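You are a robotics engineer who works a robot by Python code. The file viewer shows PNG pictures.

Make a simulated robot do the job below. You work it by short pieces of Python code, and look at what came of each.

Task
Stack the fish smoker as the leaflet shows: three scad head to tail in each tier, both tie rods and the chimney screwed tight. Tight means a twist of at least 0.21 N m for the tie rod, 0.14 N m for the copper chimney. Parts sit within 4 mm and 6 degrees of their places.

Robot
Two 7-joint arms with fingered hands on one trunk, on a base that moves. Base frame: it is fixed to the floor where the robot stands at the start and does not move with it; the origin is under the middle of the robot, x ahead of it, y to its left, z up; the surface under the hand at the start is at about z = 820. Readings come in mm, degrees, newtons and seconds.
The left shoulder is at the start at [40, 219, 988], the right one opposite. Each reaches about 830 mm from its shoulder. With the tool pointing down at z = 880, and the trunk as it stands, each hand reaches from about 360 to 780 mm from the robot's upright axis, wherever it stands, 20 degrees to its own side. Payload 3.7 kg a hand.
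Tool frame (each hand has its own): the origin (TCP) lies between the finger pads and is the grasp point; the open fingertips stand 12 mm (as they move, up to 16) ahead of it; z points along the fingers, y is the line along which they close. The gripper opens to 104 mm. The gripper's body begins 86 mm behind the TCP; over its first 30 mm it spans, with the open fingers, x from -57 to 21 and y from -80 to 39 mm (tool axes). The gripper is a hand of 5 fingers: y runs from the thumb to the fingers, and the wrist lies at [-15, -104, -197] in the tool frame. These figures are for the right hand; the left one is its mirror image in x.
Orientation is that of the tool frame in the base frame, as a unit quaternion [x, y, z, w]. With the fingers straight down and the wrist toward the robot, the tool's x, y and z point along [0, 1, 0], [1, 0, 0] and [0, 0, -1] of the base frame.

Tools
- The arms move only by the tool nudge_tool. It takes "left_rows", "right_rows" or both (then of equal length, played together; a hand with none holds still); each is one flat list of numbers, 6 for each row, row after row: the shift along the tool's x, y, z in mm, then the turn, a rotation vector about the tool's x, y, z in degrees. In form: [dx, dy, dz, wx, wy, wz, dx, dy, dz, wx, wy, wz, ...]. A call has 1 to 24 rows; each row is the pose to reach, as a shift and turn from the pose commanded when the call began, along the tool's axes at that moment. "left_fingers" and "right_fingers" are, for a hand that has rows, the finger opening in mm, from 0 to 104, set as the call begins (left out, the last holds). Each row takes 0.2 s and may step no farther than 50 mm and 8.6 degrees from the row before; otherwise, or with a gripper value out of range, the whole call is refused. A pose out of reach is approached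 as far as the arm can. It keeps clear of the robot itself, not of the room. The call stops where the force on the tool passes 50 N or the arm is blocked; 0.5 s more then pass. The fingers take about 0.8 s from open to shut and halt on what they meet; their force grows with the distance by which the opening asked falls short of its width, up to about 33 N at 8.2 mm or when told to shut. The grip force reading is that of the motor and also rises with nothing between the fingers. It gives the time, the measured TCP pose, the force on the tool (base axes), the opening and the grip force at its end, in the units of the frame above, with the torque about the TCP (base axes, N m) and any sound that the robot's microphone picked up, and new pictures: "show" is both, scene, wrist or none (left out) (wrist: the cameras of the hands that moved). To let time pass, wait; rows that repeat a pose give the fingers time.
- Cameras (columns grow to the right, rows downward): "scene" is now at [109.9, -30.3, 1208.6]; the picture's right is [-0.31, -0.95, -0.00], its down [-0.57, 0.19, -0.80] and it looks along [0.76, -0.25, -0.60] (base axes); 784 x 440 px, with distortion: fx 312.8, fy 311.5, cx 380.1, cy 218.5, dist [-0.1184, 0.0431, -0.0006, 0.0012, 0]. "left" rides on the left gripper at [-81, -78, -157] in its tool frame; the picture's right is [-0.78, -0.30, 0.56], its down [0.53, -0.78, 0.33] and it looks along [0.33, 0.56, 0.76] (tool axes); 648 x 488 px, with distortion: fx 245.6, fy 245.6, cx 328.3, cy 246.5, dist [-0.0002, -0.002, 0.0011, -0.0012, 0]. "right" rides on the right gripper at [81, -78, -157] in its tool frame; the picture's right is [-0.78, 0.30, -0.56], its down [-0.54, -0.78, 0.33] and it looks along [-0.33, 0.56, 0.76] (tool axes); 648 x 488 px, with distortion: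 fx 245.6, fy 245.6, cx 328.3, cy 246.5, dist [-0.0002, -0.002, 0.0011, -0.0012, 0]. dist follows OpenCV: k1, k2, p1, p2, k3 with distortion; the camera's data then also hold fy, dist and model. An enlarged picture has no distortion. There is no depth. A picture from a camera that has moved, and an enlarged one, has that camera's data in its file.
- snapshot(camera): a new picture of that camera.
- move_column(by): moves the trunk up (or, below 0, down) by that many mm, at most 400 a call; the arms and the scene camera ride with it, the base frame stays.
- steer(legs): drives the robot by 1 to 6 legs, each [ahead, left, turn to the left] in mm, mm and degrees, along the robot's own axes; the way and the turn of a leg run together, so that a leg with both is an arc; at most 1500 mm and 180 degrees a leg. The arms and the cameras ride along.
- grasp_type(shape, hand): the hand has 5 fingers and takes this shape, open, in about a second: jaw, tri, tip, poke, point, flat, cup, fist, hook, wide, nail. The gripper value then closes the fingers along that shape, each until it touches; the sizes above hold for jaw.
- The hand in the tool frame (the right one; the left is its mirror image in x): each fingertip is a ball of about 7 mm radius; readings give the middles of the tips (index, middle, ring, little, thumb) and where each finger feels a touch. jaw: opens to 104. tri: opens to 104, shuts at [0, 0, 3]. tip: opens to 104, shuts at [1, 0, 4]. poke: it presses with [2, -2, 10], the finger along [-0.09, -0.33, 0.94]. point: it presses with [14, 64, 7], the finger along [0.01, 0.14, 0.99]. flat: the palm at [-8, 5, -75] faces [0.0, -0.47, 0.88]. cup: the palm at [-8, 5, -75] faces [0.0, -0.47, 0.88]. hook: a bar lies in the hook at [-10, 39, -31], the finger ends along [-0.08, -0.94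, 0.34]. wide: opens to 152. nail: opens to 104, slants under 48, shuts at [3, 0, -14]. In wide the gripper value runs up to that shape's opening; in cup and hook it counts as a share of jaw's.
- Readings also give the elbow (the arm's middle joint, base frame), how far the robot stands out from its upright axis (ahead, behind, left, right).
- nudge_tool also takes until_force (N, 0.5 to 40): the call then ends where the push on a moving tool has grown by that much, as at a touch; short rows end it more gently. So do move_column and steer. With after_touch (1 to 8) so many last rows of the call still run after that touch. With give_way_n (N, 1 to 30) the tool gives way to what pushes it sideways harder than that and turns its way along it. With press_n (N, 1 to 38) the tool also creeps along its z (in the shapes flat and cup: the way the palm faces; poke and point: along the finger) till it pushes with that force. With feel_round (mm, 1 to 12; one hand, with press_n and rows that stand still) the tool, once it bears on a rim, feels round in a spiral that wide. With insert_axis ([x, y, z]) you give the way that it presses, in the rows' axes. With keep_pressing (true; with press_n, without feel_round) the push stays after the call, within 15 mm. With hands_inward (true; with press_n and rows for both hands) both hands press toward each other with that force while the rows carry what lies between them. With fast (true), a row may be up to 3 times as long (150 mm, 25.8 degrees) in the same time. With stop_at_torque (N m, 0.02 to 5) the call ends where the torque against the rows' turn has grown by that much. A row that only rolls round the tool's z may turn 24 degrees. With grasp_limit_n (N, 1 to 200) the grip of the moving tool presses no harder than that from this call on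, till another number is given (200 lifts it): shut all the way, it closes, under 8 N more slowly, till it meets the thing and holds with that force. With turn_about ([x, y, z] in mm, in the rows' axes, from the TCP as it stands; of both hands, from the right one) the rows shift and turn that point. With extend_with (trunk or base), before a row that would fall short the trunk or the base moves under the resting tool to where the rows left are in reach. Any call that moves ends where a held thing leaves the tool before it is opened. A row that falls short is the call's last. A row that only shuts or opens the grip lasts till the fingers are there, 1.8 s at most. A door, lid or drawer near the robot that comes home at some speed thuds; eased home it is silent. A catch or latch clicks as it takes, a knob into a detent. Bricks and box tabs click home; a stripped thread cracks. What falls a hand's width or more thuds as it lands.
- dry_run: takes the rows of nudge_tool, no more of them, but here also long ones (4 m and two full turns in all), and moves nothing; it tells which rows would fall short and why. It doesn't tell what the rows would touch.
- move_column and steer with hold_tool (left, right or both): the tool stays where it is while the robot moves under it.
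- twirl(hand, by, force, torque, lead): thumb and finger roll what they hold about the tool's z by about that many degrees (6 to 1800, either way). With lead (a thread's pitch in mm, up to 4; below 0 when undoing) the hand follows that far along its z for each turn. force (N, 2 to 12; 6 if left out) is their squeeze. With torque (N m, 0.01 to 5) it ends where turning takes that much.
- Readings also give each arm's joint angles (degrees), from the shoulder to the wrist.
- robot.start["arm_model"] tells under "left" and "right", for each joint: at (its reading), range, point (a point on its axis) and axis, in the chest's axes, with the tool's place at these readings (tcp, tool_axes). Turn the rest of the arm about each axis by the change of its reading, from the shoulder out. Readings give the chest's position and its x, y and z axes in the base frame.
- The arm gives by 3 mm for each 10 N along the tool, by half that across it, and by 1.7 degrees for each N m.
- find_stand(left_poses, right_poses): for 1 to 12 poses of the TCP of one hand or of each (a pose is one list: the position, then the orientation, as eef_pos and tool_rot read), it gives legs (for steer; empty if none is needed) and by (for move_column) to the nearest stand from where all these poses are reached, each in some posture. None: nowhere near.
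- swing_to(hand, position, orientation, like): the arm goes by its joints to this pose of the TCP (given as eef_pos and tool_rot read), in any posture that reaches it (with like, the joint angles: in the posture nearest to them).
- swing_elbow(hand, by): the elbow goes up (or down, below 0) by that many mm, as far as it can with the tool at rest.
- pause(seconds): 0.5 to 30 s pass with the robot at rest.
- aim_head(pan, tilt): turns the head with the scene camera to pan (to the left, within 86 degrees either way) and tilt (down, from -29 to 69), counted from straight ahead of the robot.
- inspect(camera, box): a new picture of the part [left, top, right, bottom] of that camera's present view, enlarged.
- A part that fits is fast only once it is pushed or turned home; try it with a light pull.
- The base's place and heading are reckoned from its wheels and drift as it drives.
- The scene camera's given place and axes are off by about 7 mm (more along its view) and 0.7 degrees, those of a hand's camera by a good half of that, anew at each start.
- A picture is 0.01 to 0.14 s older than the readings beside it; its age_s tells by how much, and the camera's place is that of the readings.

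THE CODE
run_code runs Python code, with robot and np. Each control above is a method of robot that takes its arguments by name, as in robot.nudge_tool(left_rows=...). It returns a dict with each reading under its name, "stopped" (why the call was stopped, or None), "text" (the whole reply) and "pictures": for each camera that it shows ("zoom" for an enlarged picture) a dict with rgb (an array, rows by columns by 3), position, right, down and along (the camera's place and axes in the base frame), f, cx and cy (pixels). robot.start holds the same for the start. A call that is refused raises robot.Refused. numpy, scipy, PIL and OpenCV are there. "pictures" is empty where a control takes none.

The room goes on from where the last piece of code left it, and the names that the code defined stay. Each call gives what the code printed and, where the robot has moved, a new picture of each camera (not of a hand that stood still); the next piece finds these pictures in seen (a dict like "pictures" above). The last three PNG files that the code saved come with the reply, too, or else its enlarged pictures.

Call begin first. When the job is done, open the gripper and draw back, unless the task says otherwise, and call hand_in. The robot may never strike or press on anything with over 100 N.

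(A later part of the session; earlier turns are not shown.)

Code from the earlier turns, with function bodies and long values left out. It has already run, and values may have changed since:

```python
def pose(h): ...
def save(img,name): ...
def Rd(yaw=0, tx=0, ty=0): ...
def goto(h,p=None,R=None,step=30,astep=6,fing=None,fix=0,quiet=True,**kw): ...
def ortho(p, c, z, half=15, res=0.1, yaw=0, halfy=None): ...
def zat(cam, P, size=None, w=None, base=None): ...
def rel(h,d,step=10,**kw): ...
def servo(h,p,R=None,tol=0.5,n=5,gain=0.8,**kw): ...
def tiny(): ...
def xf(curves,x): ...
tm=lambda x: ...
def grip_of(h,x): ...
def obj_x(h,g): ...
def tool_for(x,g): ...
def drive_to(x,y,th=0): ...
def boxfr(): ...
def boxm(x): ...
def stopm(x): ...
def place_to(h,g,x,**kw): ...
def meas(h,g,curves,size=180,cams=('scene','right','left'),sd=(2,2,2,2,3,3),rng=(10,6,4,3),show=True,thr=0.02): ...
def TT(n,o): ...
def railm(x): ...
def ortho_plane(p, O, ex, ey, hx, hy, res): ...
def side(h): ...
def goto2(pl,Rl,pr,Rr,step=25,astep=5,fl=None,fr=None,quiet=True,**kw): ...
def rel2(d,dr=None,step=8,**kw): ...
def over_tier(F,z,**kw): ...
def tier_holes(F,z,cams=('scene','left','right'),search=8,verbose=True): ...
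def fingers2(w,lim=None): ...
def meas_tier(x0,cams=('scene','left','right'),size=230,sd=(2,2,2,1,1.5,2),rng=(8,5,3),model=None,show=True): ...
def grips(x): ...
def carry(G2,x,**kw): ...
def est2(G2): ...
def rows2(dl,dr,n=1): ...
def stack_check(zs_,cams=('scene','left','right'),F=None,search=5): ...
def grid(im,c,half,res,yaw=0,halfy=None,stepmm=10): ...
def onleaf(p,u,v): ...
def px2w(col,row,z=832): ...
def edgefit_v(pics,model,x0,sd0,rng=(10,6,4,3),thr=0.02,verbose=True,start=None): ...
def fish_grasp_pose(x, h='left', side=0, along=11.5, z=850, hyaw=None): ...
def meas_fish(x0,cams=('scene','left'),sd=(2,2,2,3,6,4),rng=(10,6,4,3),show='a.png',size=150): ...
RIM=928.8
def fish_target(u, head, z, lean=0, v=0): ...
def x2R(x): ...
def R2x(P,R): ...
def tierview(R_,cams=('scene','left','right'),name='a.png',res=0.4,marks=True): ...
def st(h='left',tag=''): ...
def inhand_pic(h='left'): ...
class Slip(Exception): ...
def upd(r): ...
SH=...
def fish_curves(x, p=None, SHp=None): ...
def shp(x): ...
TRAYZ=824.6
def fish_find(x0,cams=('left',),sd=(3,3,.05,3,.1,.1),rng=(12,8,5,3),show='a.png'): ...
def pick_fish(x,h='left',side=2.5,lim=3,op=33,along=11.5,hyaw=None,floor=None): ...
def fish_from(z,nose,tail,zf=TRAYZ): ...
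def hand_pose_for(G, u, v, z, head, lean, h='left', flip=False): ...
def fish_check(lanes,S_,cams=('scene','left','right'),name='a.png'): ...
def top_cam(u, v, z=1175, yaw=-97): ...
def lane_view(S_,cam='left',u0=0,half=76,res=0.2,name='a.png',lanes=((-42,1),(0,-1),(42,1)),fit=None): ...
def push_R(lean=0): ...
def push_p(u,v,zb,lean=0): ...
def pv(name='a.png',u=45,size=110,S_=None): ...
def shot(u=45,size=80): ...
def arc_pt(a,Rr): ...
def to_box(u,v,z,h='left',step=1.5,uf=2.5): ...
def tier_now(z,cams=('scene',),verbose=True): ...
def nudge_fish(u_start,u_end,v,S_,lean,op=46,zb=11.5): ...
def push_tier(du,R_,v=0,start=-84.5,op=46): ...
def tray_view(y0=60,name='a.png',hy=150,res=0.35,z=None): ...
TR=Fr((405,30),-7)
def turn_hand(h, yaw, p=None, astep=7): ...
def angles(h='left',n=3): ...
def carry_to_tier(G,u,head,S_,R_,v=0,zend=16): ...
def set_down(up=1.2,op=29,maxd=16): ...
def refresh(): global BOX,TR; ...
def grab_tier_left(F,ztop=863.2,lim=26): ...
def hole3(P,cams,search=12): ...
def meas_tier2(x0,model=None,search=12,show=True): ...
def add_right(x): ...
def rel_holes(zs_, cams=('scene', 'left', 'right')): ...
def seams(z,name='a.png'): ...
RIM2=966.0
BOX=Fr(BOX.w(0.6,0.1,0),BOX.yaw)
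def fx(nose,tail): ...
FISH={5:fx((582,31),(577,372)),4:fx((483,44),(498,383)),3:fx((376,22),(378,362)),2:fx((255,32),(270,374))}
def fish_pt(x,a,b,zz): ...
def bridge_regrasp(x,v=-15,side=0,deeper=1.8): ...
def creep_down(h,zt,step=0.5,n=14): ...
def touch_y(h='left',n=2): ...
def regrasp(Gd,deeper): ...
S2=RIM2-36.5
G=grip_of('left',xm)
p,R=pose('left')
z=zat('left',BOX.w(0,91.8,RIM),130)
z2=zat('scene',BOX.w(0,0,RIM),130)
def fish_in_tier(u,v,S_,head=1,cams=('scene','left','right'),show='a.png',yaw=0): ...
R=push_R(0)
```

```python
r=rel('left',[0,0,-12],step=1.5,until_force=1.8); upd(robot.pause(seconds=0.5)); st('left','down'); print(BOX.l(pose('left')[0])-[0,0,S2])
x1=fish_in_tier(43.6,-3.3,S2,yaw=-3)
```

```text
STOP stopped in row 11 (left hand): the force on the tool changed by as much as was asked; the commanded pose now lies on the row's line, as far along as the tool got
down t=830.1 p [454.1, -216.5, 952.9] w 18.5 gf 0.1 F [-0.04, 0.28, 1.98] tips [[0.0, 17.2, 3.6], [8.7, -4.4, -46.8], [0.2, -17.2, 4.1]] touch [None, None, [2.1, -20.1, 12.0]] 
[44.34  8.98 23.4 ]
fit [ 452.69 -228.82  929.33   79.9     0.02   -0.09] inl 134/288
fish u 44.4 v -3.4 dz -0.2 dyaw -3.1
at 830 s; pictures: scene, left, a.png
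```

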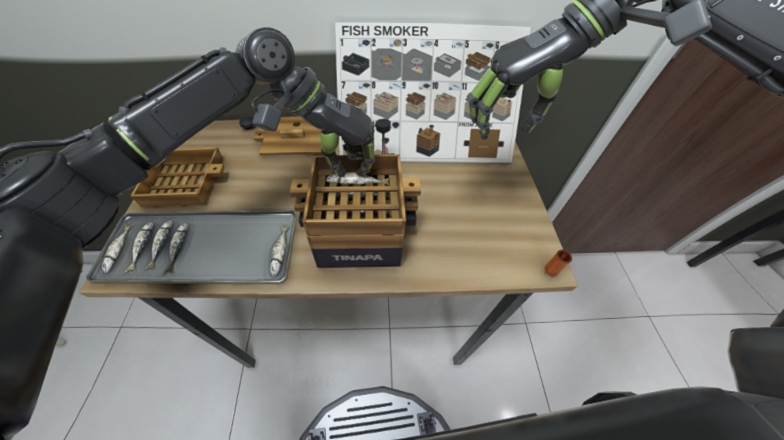

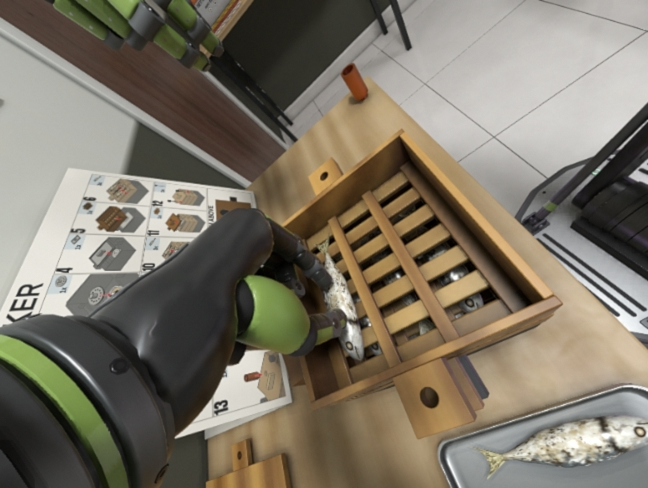

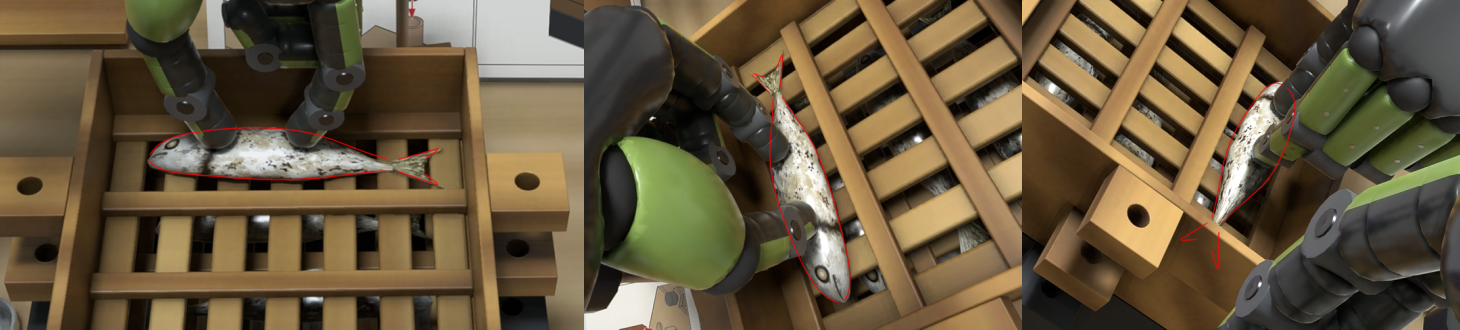

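```python
def drag(du,dv,dyaw=0,n=6,pn=2.5,h='left'):
    p,R=pose(h); d=R.inv().apply(BOX.R.apply([du,dv,0])); w=R.inv().apply([0,0,dyaw])
    rows=[np.r_[d*k/n,w*k/n] for k in range(1,n+1)]
    r=upd(robot.nudge_tool(**{h+'_rows':[float(x) for x in np.concatenate(rows)]},press_n=pn)); st(h,'drag'); print('moved',BOX.R.inv().apply(pose(h)[0]-p))
drag(-2.4,3.4,3)
x1=fish_in_tier(43,-1,S2,yaw=-1)
```

```text
drag t=831.8 p [452.3, -213.5, 951.9] w 17.7 gf 1.7 F [-0.8, -1.0, 4.0] tips [[-0.6, 12.4, 3.3], [9.3, -3.0, -53.8], [0.3, -12.7, 2.2]] touch [[0.6, 13.3, 10.9], None, [3.1, -15.2, 10.1]] 
moved [-2.15  2.76 -1.  ]
fit [ 452.83 -224.85  929.36   79.52    0.02   -0.06] inl 137/288
fish u 44.1 v 0.5 dz -0.1 dyaw -3.5
at 832 s; pictures: scene, left, a.png
```

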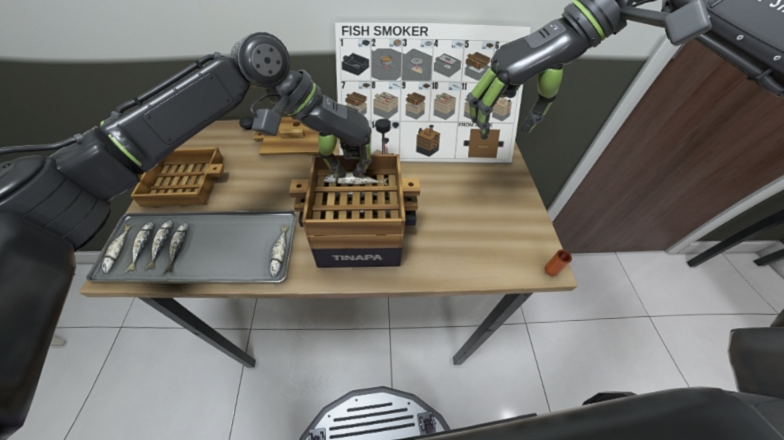

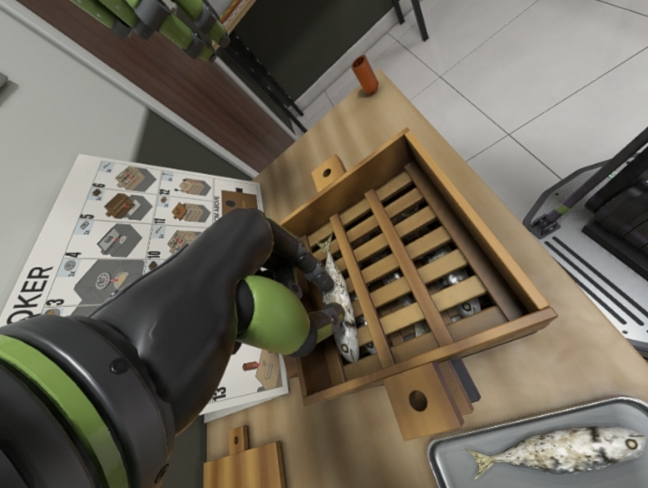

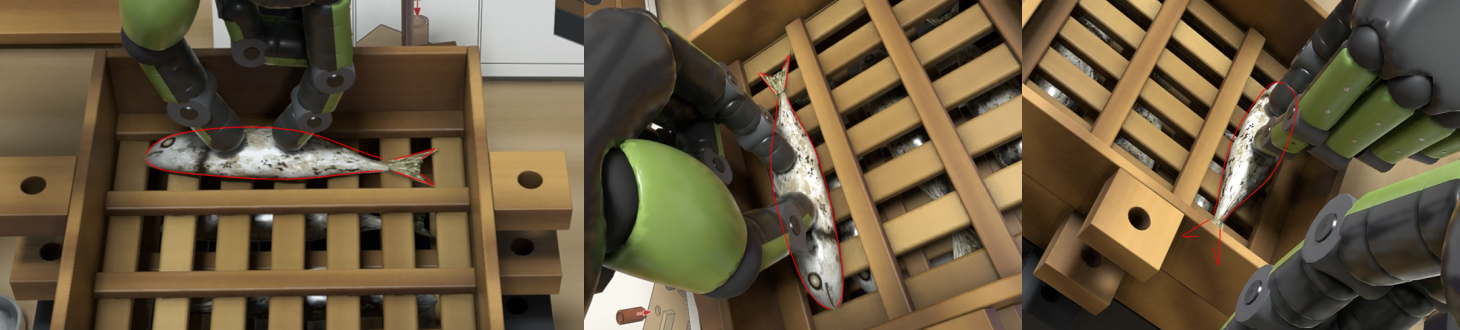

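```python
rel('left',[0,0,12],step=3); rel('left',[0,0,25],step=10)
x1=fish_in_tier(44,0.5,S2,yaw=-3,show=None)
print(SH)
```

```text
left at [ 452.9 -211.8  988.2] err [-0.7  2.8  1.6] ang 0.11 q [83.2, 20.6, -71.4, 78.5, 102.6, -74.8, -38.4] F [-1.6, 0.0, 0.0]
fit [ 453.94 -224.    929.24   79.51    0.      0.05] inl 147/288
fish u 45.1 v 1.5 dz -0.3 dyaw -3.5
{'top': array([ 3.72,  7.44, 10.23, 12.09, 13.95, 14.88, 15.35, 14.88, 13.95, 11.62,  8.37,  5.58,  4.65]), 'eq': array([2.55, 3.4 , 4.25, 5.1 , 5.95, 6.38, 6.38, 6.38, 5.95, 5.1 , 3.82, 2.55, 2.12]), 'bot': array([2., 1., 0., 0., 0., 0., 0., 0., 0., 0., 0., 0., 0.]), 'tz': 2.3}
at 835 s; pictures: scene, left, 1523_zoom.png, 1525_zoom.png, 1527_zoom.png
```

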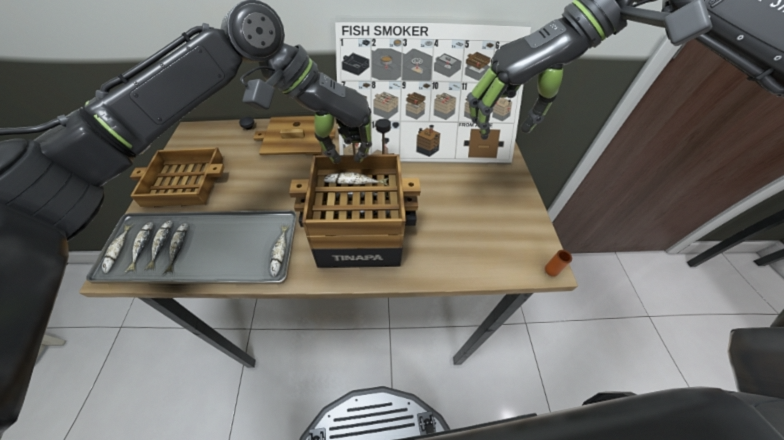

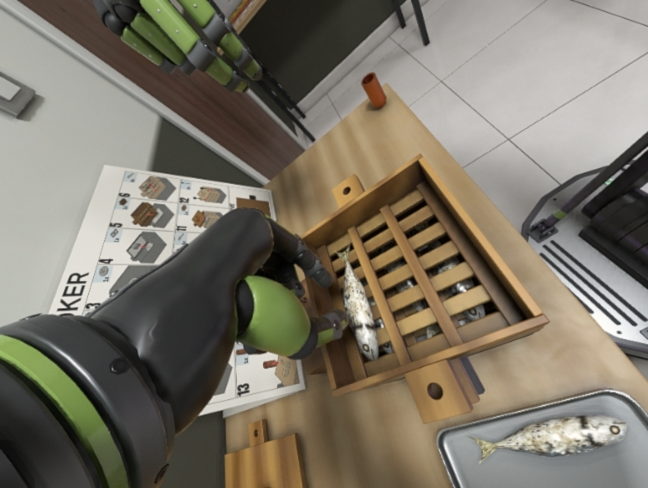

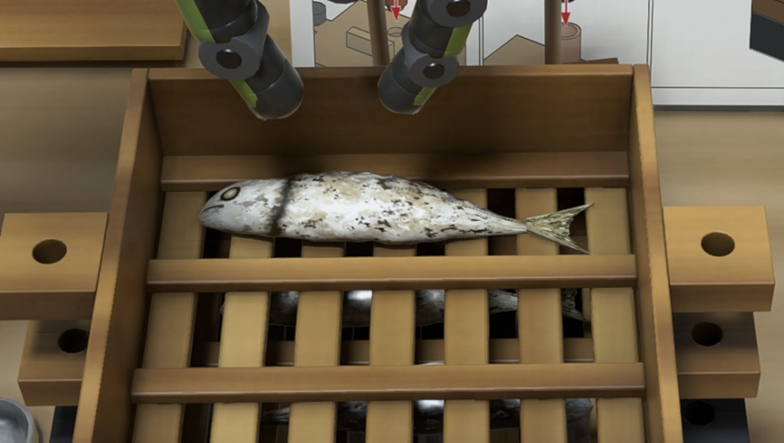

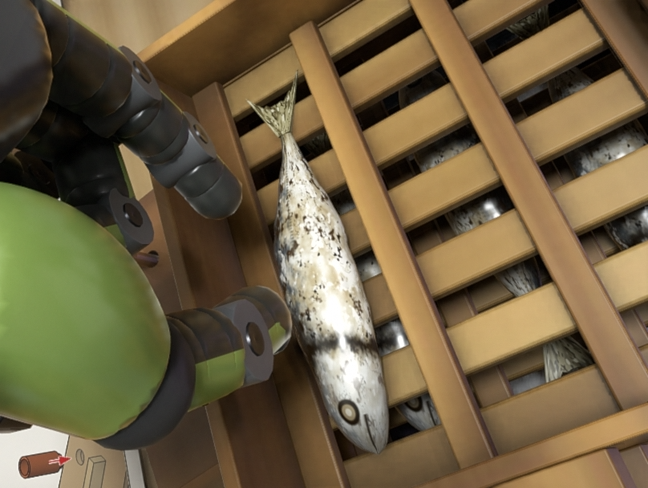

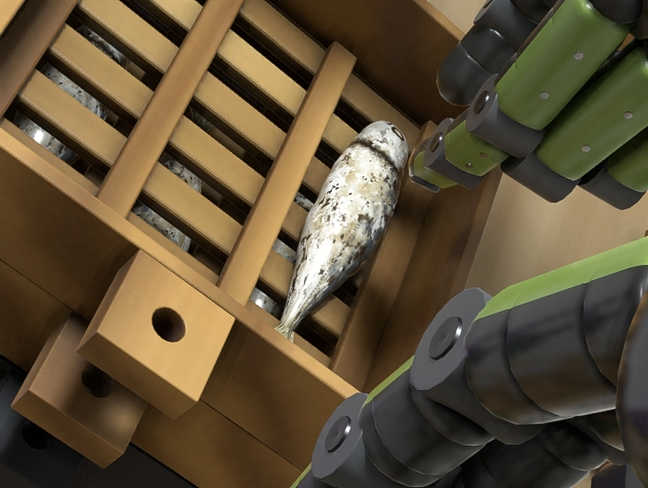

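```python
nudge_fish(62,56.8,10,S2,-11,op=46,zb=12.3)
x1=fish_in_tier(43,1,S2,yaw=-1)
```

```text
left at [ 468.1 -218.9  952.1] err [-1.16 -1.56 -2.64] ang 0.15 q [79.4, 22.7, -73.6, 84.1, 94.8, -65.6, -43.6] F [0.2, -0.3, -0.3]
left servo n=2 err [-1.16  0.04  0.36] ang 0.31
 t=841.1 p [472.9, -217.4, 945.8] w 43.6 gf 0.0 F [0.1, 0.3, 1.3] tips [[0.0, 29.7, 3.9], [9.3, -3.7, -46.5], [-0.4, -31.1, 3.0]] touch [[-2.8, 31.7, 11.6], None, [-3.6, -34.7, 12.5]] 
[ 63.68  10.38 942.86]
 t=843.0 p [466.2, -216.2, 945.3] w 45.2 gf 0.1 F [0.0, 0.4, -0.1] tips [[0.0, 29.7, 3.9], [9.3, -3.7, -46.5], [-0.4, -31.1, 3.0]] touch None 
[ 56.88  10.76 942.36]
fit [ 451.53 -225.23  929.36   83.11   -0.      0.05] inl 149/288
fish u 42.9 v 0.0 dz -0.1 dyaw 0.1
at 846 s; pictures: scene, left, a.png
```

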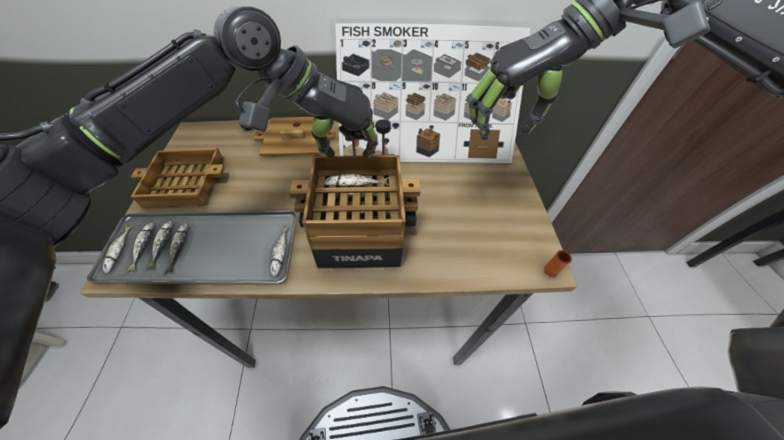

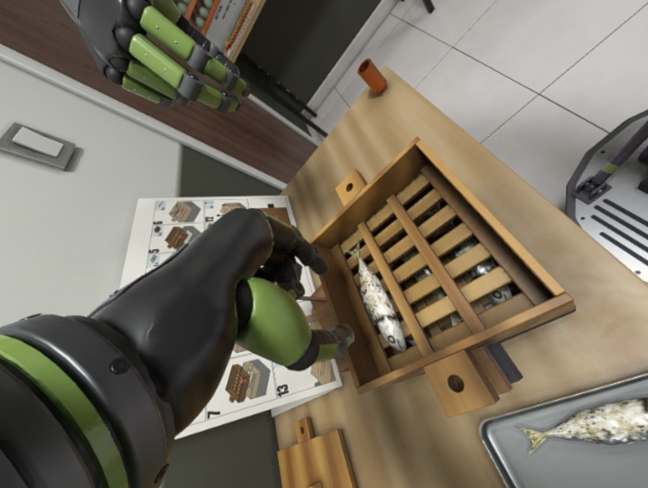

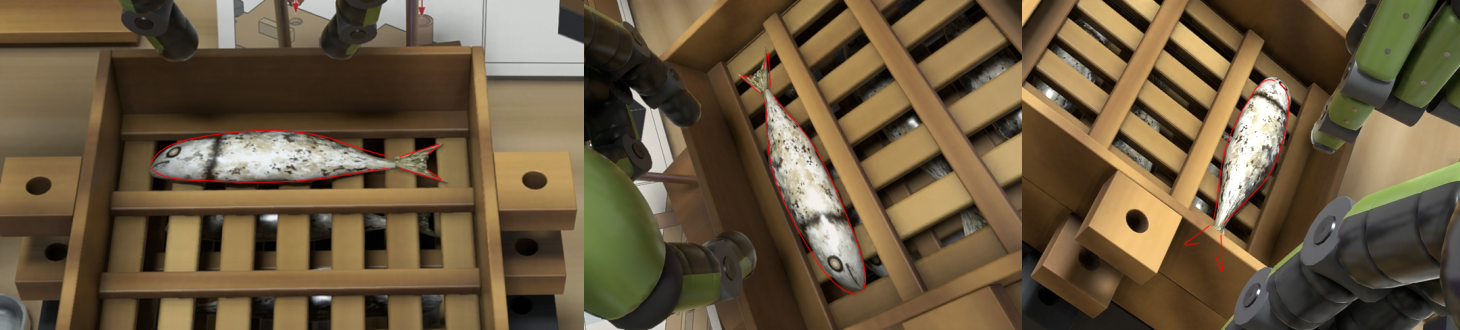

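```python
rel('left',[0,0,40],step=15)
goto('left',[430,-30,1030],Rd(-97))
upd(robot.grasp_type(shape='tri',hand='left'))
goto('left',[440,140,905],Rd(-97),fing=33); upd(robot.pause(seconds=0.5))
for k in (4,3,2):
    FISH[k]=fish_find(FISH[k],show=None); print(k,FISH[k])
x=fish_find(FISH[4])
z,back=tray_view(190,name='b.png',hy=130)
```

```text
fit [422.02 146.54 824.6   -3.67  -0.     0.  ] inl 56/96
4 [422.02 146.54 824.6   -3.67  -0.     0.  ]
fit [434.6  184.39 824.6   -6.51  -0.     0.  ] inl 57/96
3 [434.6  184.39 824.6   -6.51  -0.     0.  ]
fit [435.7  223.87 824.6   -4.87  -0.     0.  ] inl 58/96
2 [435.7  223.87 824.6   -4.87  -0.     0.  ]
fit [421.82 146.73 824.6   -3.28  -0.     0.  ] inl 60/96
at 854 s; pictures: scene, left, a.png, b.png
```

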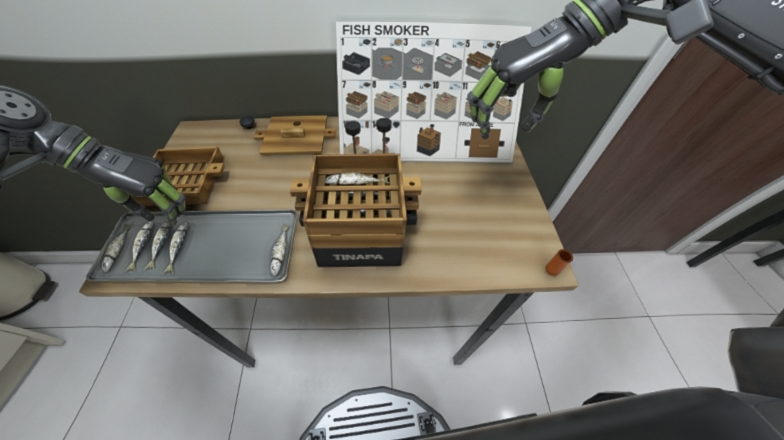

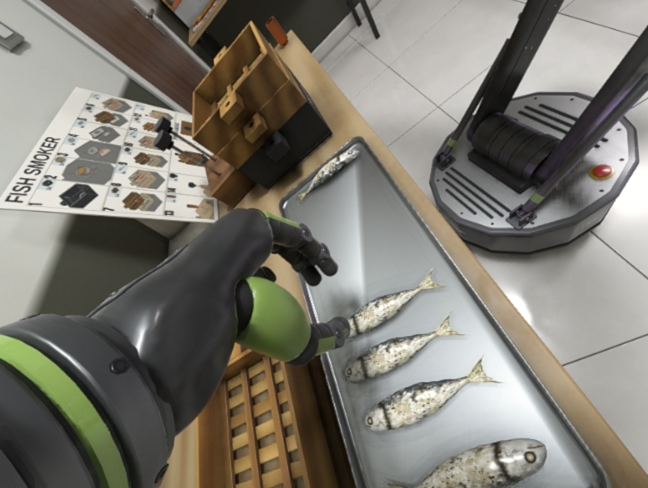

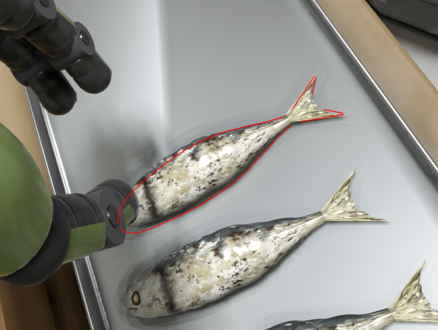

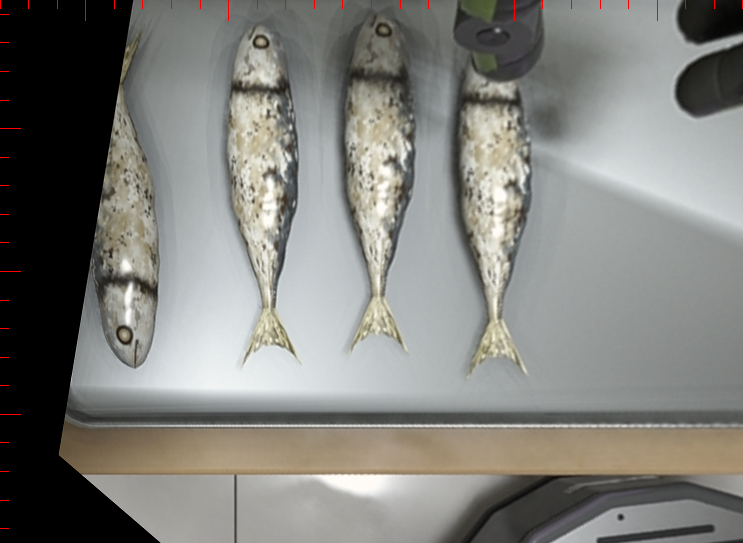

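```python
G,a=bridge_regrasp(np.array([422,146.2,824.6,-5.2,0,0]),v=0,side=2.5,deeper=1.8)
```

```text
left at [436.8 141.2 850.8] err [ 3.57 -1.47 -0.8 ] ang 0.27 q [64.2, 56.9, -66.6, 69.6, 113.7, -83.7, -88.0] F [-0.6, 0.1, 0.2]
left servo n=3 err [ 0.37 -0.47 -0.5 ] ang 0.23
STOP stopped in row 9 (left hand): the force on the tool changed by as much as was asked; the commanded pose now lies on the row's line, as far along as the tool got
down t=860.1 p [433.2, 143.8, 836.8] w 33.2 gf 0.2 F [-0.9, 0.5, 0.3] tips [[-8.5, 23.0, 4.1], [8.8, 23.4, 4.8], [-0.1, -24.3, 3.1]] touch [[-13.2, 23.9, 11.8], None, None] stopped in row 9 (left hand): the force on the tool changed by as much as was asked; the commanded pose now lies on the row's line, as far along as the tool got
press t=861.1 p [433.2, 143.4, 836.8] w 33.2 gf 0.1 F [-0.01, -0.17, 1.86] tips [[-8.5, 23.0, 4.1], [8.8, 23.4, 4.8], [-0.1, -24.3, 3.1]] touch [[-11.3, 24.1, 12.1], None, [-4.2, -28.5, 12.3]] 
closed t=861.9 p [433.3, 143.4, 837.3] w 17.2 gf 2.1 F [-0.09, 0.16, 3.67] tips [[-8.4, 15.8, 5.2], [9.1, 16.4, 4.7], [0.2, -20.4, 4.5]] touch [[-8.2, 14.9, 9.8], [9.3, 10.2, 6.4], [-1.4, -19.0, 8.5]] 
left at [433.  142.8 838.5] err [-0.3 -0.6 -3.8] ang 0.11 q [62.6, 56.8, -66.3, 69.4, 113.1, -83.0, -88.9] F [-0.6, -1.3, -0.2]
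fit [414.02  26.59 838.44  -7.18   0.05  -2.98] inl 89/192
 t=870.3 p [461.1, 22.5, 849.5] w 17.2 gf 3.1 F [0.2, 0.1, -0.3] tips [[-9.0, 15.7, 4.8], [9.1, 16.4, 4.7], [-0.2, -18.8, 3.1]] touch [[-8.2, 9.6, 5.9], [8.5, 10.0, 4.4], [0.9, -12.6, 4.8]] 
STOP stopped in row 8 (left hand): the force on the tool changed by as much as was asked; the commanded pose now lies on the row's line, as far along as the tool got
down t=872.4 p [460.3, 21.3, 841.8] w 17.1 gf 2.7 F [-0.2, -1.2, 0.9] tips [[-8.7, 15.9, 3.7], [9.1, 16.4, 4.7], [-0.2, -18.8, 3.1]] touch [[-7.7, 10.7, 6.8], [8.9, 9.6, 4.9], [0.3, -13.2, 4.6]] stopped in row 8 (left hand): the force on the tool changed by as much as was asked; the commanded pose now lies on the row's line, as far along as the tool got
fish z at touch 5.019262748286792
left servo n=5 err [-0.7 -2.   0.3] ang 0.00
closed t=879.2 p [459.6, 19.3, 840.6] w 21.0 gf 3.9 F [-0.01, -0.04, 0.41] tips [[-8.8, 14.2, 3.1], [9.9, 14.1, 3.8], [-0.1, -19.9, 2.7]] touch [[-8.2, 9.7, 4.6], [7.9, 10.3, 4.9], [-0.2, -14.6, 3.3]] 
left at [461.2  22.2 851.2] err [1.6 2.9 0.6] ang 0.00 q [64.5, 47.3, -66.7, 77.8, 106.9, -75.3, -75.8] F [0.1, 0.2, -0.1]
contact below ball centre [1.17 1.2  1.17]
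fit [450.8   24.8  840.12  -7.84   0.46  -5.35] inl 90/192
grip [-11.45  -1.28  10.35]
at 882 s; pictures: scene, left, a.png
```

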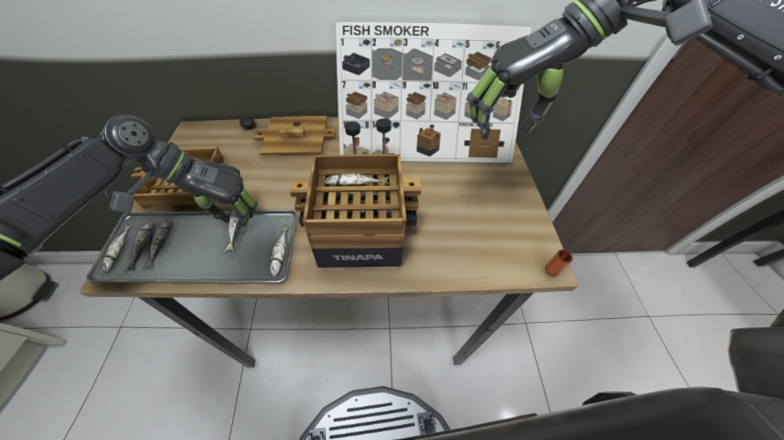

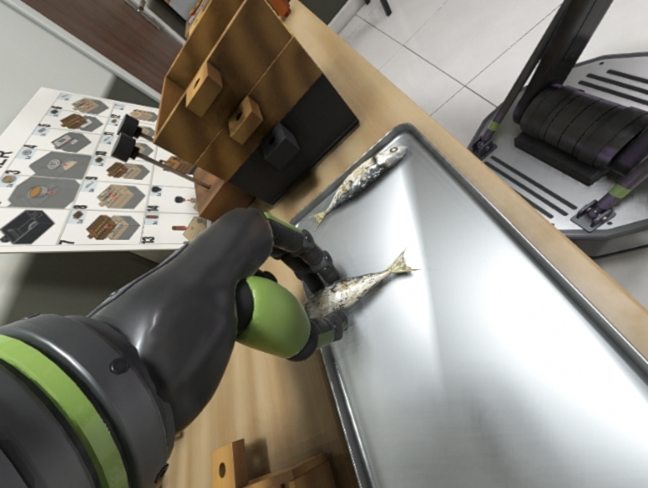

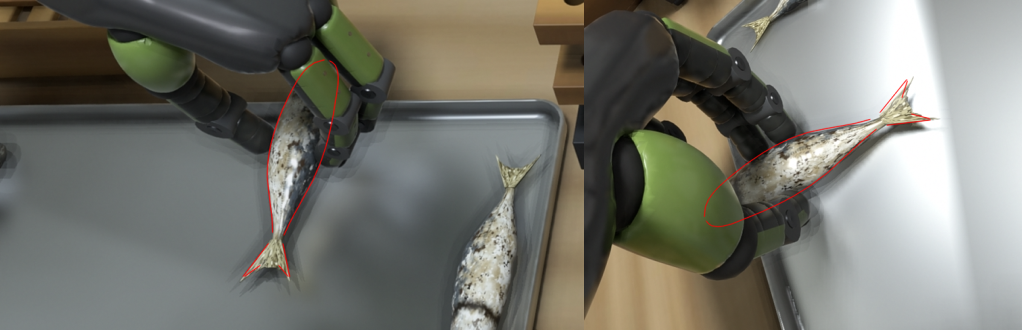

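```python
G,a=regrasp(G,1.6)
```

```text
STOP stopped in row 10 (left hand): the force on the tool changed by as much as was asked; the commanded pose now lies on the row's line, as far along as the tool got
down t=884.1 p [460.6, 21.6, 841.1] w 20.0 gf 4.2 F [-1.1, 1.0, 0.7] tips [[-8.6, 14.8, 4.2], [9.9, 14.1, 3.8], [-0.1, -19.9, 2.7]] touch [[-8.5, 9.4, 4.6], [8.0, 10.4, 5.1], [-0.8, -13.3, 4.8]] stopped in row 10 (left hand): the force on the tool changed by as much as was asked; the commanded pose now lies on the row's line, as far along as the tool got
creep 2 z err -0.90
closed t=888.2 p [461.1, 21.6, 838.7] w 18.7 gf 4.3 F [-0.02, -0.05, -0.03] tips [[-9.2, 16.8, 3.8], [8.3, 16.9, 4.3], [-0.3, -18.2, 2.3]] touch [[-8.7, 11.2, 3.1], [8.0, 12.1, 3.1], [-0.1, -12.0, 3.0]] 
contact below ball centre [-1.13 -0.2   0.67]
fit [450.37  23.1  842.32  -6.73   1.    -4.01] inl 85/192
grip [-9.87  0.35  7.45]
at 891 s; pictures: scene, a.png
```

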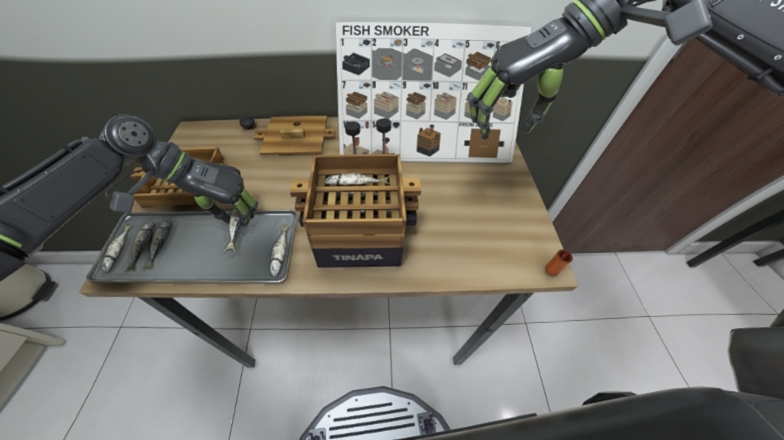

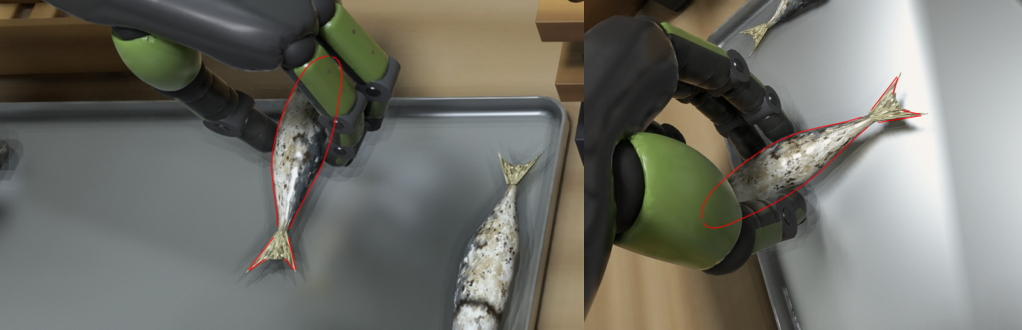

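```python
def turn_fish(G,y0,y1):
    place_to('left',G,[*TR.w(8,-15,TRAYZ+13),y0,0,0],step=8)
    for yw in np.linspace(y0,y1,4)[1:]:
        place_to('left',G,[*TR.w(8,-15,TRAYZ+14),yw,0,0],astep=4)
    st(); a=angles()
    xm,zs=meas_fish(obj_x('left',G),('scene','left'),sd=(2,2,1,2,2,2),rng=(8,5,3),show=None); print(xm, obj_x('left',G)); xm[4]=0
    return grip_of('left',xm),a
G,a=turn_fish(G,-7,83)
assert np.nanmean(a)<1.0
carry_to_tier(G,-30,1,S2,RIM2,zend=20)
a=angles()
xm,zs=meas_fish(obj_x('left',G),('scene','left','right'),sd=(2,2,1.5,2,2,2),rng=(8,5,3)); print(BOX.l(xm[:3]),xm[3:], BOX.l(obj_x('left',G)[:3]))
```

```text
t=900.2 p [414.0, 24.5, 847.3] w 17.4 gf 4.3 F [0.1, -0.2, -0.4] tips [[-8.8, 16.6, 3.8], [8.6, 16.9, 3.9], [0.1, -17.9, 4.1]] touch [[-7.0, 12.2, 2.6], [8.0, 12.4, 3.6], [0.4, -11.8, 3.0]] 
contact below ball centre [-1.03  0.2  -0.93]
fit [411.    12.97 839.13  82.93   1.13  -0.18] inl 85/192
[411.    12.97 839.13  82.93   1.13  -0.18] [412.94  14.59 839.73  82.98   0.4   -0.36]
 t=908.6 p [381.6, -206.3, 989.9] w 19.5 gf 3.8 F [-0.7, -0.5, -0.8] tips [[-8.2, 16.8, 3.6], [8.6, 16.9, 3.9], [-0.3, -17.9, 2.8]] touch [[-7.9, 12.2, 3.1], [9.3, 11.9, 3.9], [0.4, -11.2, 1.6]] 
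 t=910.2 p [379.7, -204.9, 957.2] w 19.5 gf 4.6 F [-0.5, -0.8, -0.3] tips [[-8.2, 16.8, 3.6], [8.6, 16.9, 3.9], [-0.3, -17.9, 2.8]] touch [[-8.0, 12.3, 2.8], [8.8, 11.4, 3.5], [-0.5, -13.0, 2.1]] 
contact below ball centre [-0.7   0.13 -0.47]
fit [ 377.27 -216.66  948.89   83.76    0.18   -0.74] inl 112/288
[-31.9   -0.53 948.89] [83.76  0.18 -0.74] [-32.44  -0.43 949.29]
at 911 s; pictures: scene, left, a.png
```

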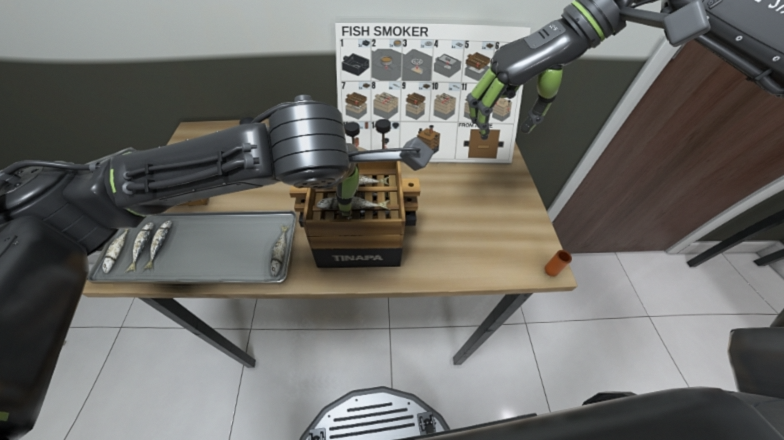

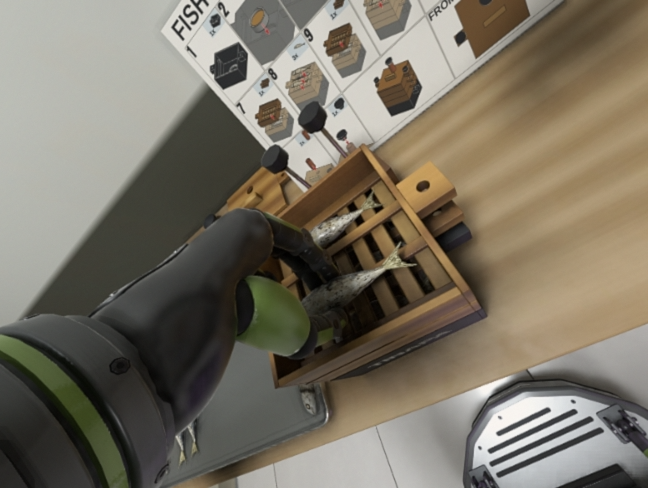

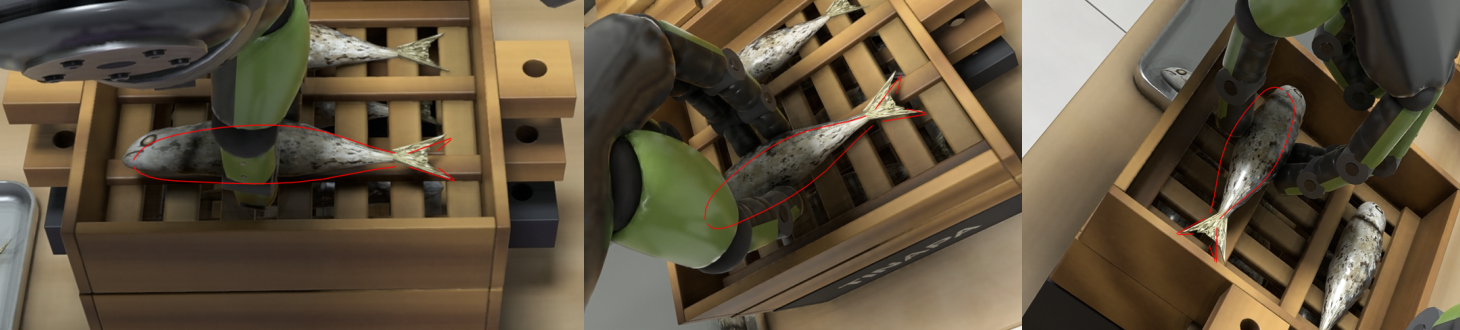

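```python
def refit(G,cams=('scene','left','right'),show='a.png'):
    g0=np.array([G[0][0],touch_y(n=3),G[0][2]]); x0=obj_x('left',(g0,G[1])); 
    xm,zs=meas_fish(x0,cams,sd=(1,1.5,1,1.5,1,2),rng=(7,5,3),show=show); xm[4]=0
    Gn=grip_of('left',xm); print('g0',g0,'G',Gn[0],'fish',BOX.l(xm[:3]),xm[3:]); return Gn
G=(G[0],G[1]); G=refit((np.array([-9.7,0,7.7]),pose('left')[1].inv()*x2R([0,0,0,83,0,0])))
```

```text
fit [ 379.84 -214.13  949.25   83.48    0.16   -0.12] inl 127/288
g0 [-9.7   0.07  7.7 ] G [-8.98  1.4   8.08] fish [-29.66   2.3  949.25] [83.48  0.   -0.12]
at 912 s; pictures: scene, a.png
```

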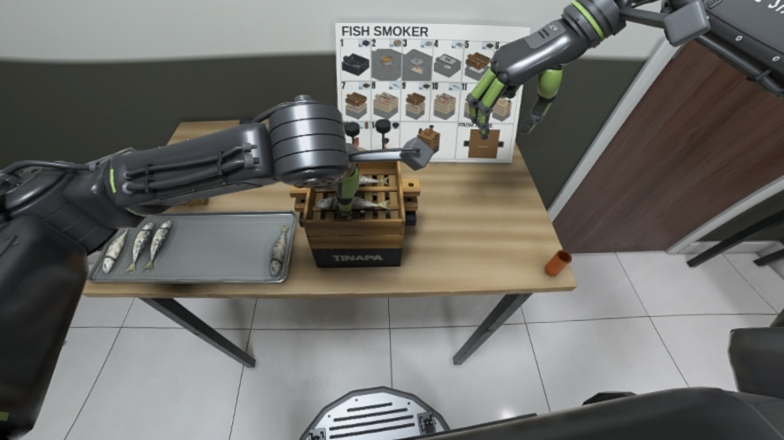

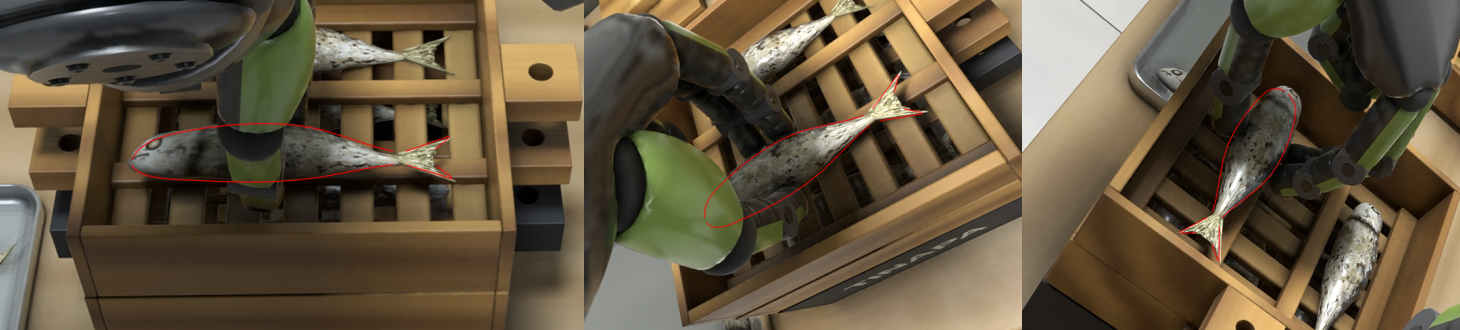

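```python
def fl(tag=''): print(tag,'fish',BOX.l(obj_x('left',G)[:3])-[0,0,S_],obj_x('left',G)[3:])
S_=S2
p,R=hand_pose_for(G,-32,0,S_+19,1,20); goto('left',p,R,step=4,astep=3,until_force=3); st(); fl()
p,R=hand_pose_for(G,-39.5,0.5,S_+18,1,20); servo('left',p,R,tol=0.7,n=5,until_force=2.5); upd(robot.pause(seconds=0.5)); st(); fl()
r=rel('left',[0,0,-7],step=1.0,until_force=1.8); upd(robot.pause(seconds=0.5)); st('left','down'); fl()
G=refit(G)
```

```text
t=914.3 p [380.5, -206.1, 957.1] w 19.4 gf 4.1 F [-0.9, 1.1, 0.3] tips [[-8.2, 16.8, 3.6], [8.6, 16.9, 3.9], [-0.3, -17.9, 2.8]] touch [[-7.7, 12.1, 2.8], [8.6, 11.9, 3.9], [0.2, -12.5, 2.3]] 
 fish [-31.54   1.36  19.55] [83.   19.07  0.09]
left at [ 374.8 -206.4  957.7] err [ 2.09 -0.29  2.64] ang 0.23 q [79.5, 16.5, -72.3, 103.9, 66.7, -102.1, 73.0] F [0.9, 0.4, -0.8]
left servo n=4 err [-0.52  0.41  1.93] ang 0.50
 t=918.3 p [372.0, -205.7, 957.5] w 19.4 gf 4.2 F [-0.04, -0.19, -0.53] tips [[-8.2, 16.8, 3.6], [8.6, 16.9, 3.9], [-0.3, -17.9, 2.8]] touch [[-7.9, 10.9, 3.2], [9.6, 11.4, 4.1], [0.3, -11.4, 1.4]] 
 fish [-40.1    0.75  19.93] [82.58 19.09 -0.01]
STOP stopped in row 9 (left hand): the force on the tool changed by as much as was asked; the commanded pose now lies on the row's line, as far along as the tool got
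down t=921.3 p [374.0, -206.8, 949.4] w 19.6 gf 4.1 F [-0.3, 0.22, 0.76] tips [[-8.2, 16.8, 3.6], [8.6, 16.9, 3.9], [-0.3, -17.9, 2.8]] touch [[-7.1, 13.2, 5.0], [8.5, 12.2, 3.6], [0.2, -12.1, 1.6]] 
 fish [-37.98  -0.1   11.83] [82.58 19.09 -0.01]
fit [ 370.57 -214.08  940.94   81.82   19.06   -0.15] inl 129/288
g0 [-8.98  0.28  8.08] G [-7.69  0.67  8.76] fish [-38.86   1.21 940.94] [81.82  0.   -0.15]
at 922 s; pictures: scene, left, a.png
```

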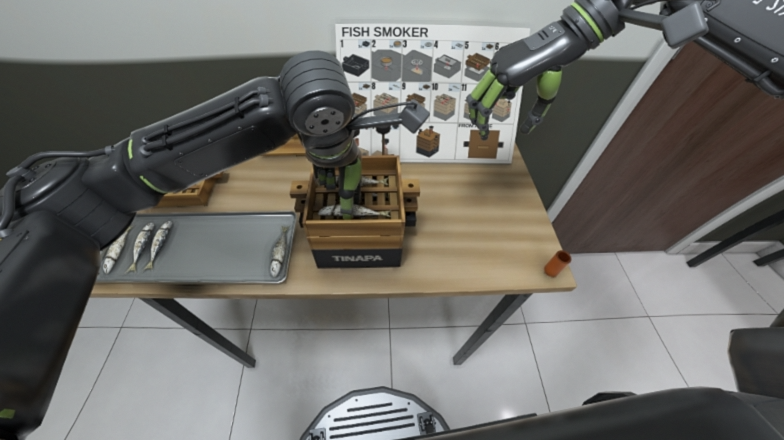

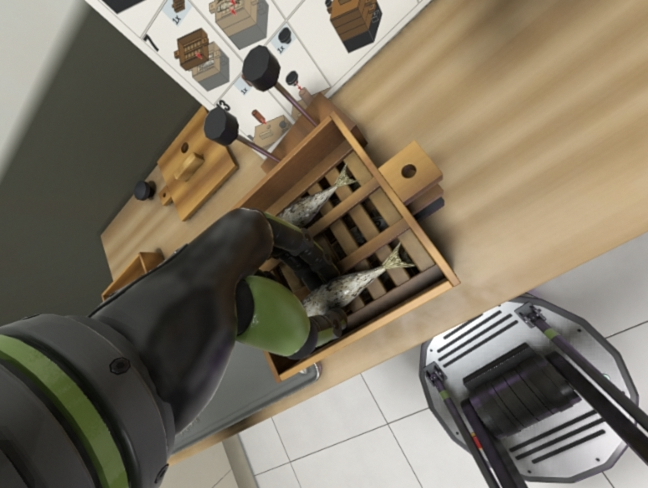

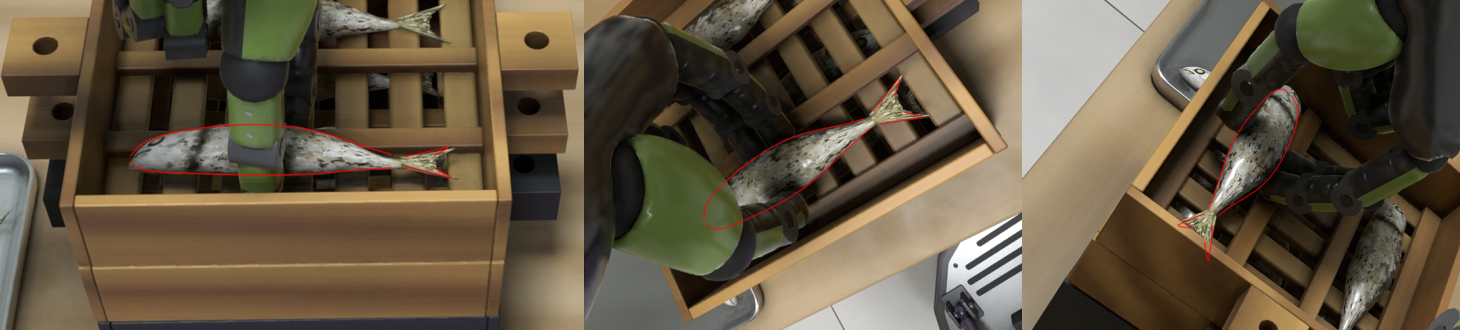

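```python
rel('left',BOX.R.apply([-0.8,0,1.5]),step=2); fl()
upd(robot.nudge_tool(left_rows=[0.]*6*3,left_fingers=28)); st()
p,R=pose('left'); goto('left',p-R.apply([0,0,28]),R,step=5,until_force=3); st()
rel('left',[0,0,50],step=15)
top_cam(-5,45,z=1205)
x1=fish_in_tier(-42,0,S2)
z,im=lane_view(S2,res=0.25,lanes=((42,1),(-42,1)),name='b.png')
```

```text
fish [-40.47   0.31  13.04] [81.82  0.   -0.15]
 t=924.6 p [372.4, -207.4, 951.2] w 26.0 gf 0.2 F [0.22, -0.06, 0.0] tips [[-8.1, 20.7, 3.8], [8.6, 20.9, 2.9], [-0.3, -22.2, 2.8]] touch None 
 t=926.5 p [381.4, -207.0, 977.9] w 26.0 gf 0.2 F [0.9, -0.5, -1.2] tips [[-8.1, 20.7, 3.8], [9.1, 21.2, 4.1], [-0.3, -22.2, 2.8]] touch None 
fit [ 367.43 -216.1   929.69   82.27    0.      0.08] inl 123/288
fish u -41.7 v -1.2 dz 0.2 dyaw -0.7
at 933 s; pictures: scene, left, a.png, b.png
```

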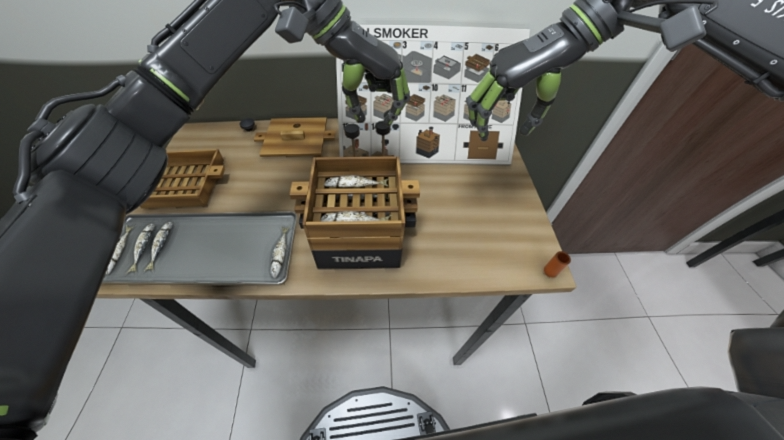

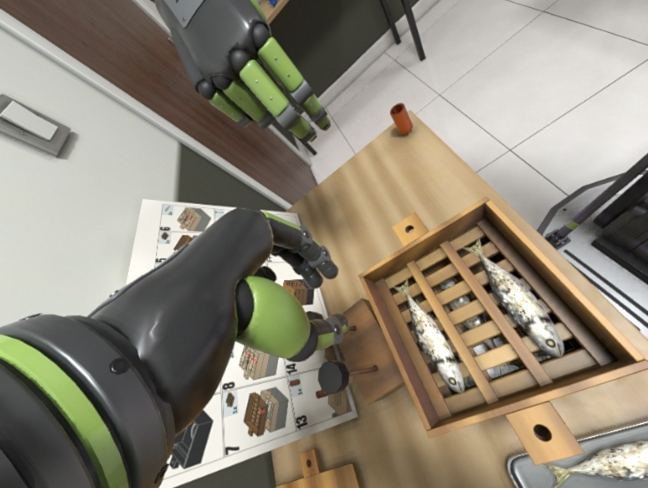

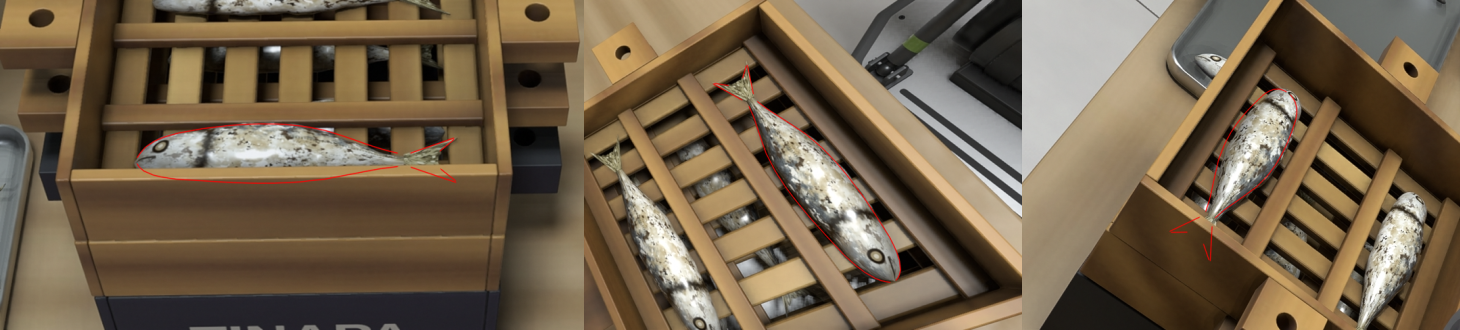

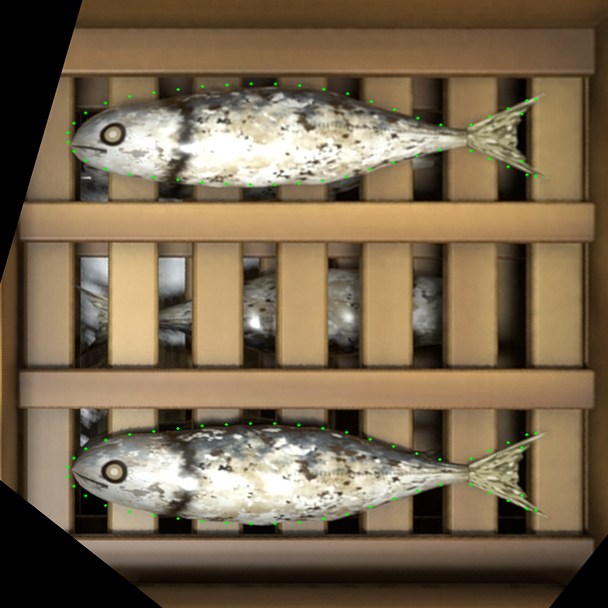

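```python
goto('left',[500,-20,1050],Rd(-97))
goto('left',[470,-20,930],Rd(-97)); upd(robot.pause(seconds=0.5))
z=zat('left',[400,-55,828],200); im,back=ortho(z,[400,-50],TRAYZ+4,90,0.3,-7,70); save(grid(im,None,90,0.3,halfy=70),'b.png')
x9=meas_fish(np.array([393,-64,TRAYZ,173,0,0.]),('scene','left'),sd=(4,4,.1,5,.1,.1),rng=(12,8,5,3))[0]
print(x9,TR.l(x9[:3]), BOX.l(x9[:3]))
```

```text
fit [391.97 -64.7  824.61 171.26   0.     0.01] inl 108/192
[391.97 -64.7  824.61 171.26   0.     0.01] [ -1.74 -95.28 824.61] [-35.81 152.08 824.61]
at 938 s; pictures: scene, left, b.png, a.png
```

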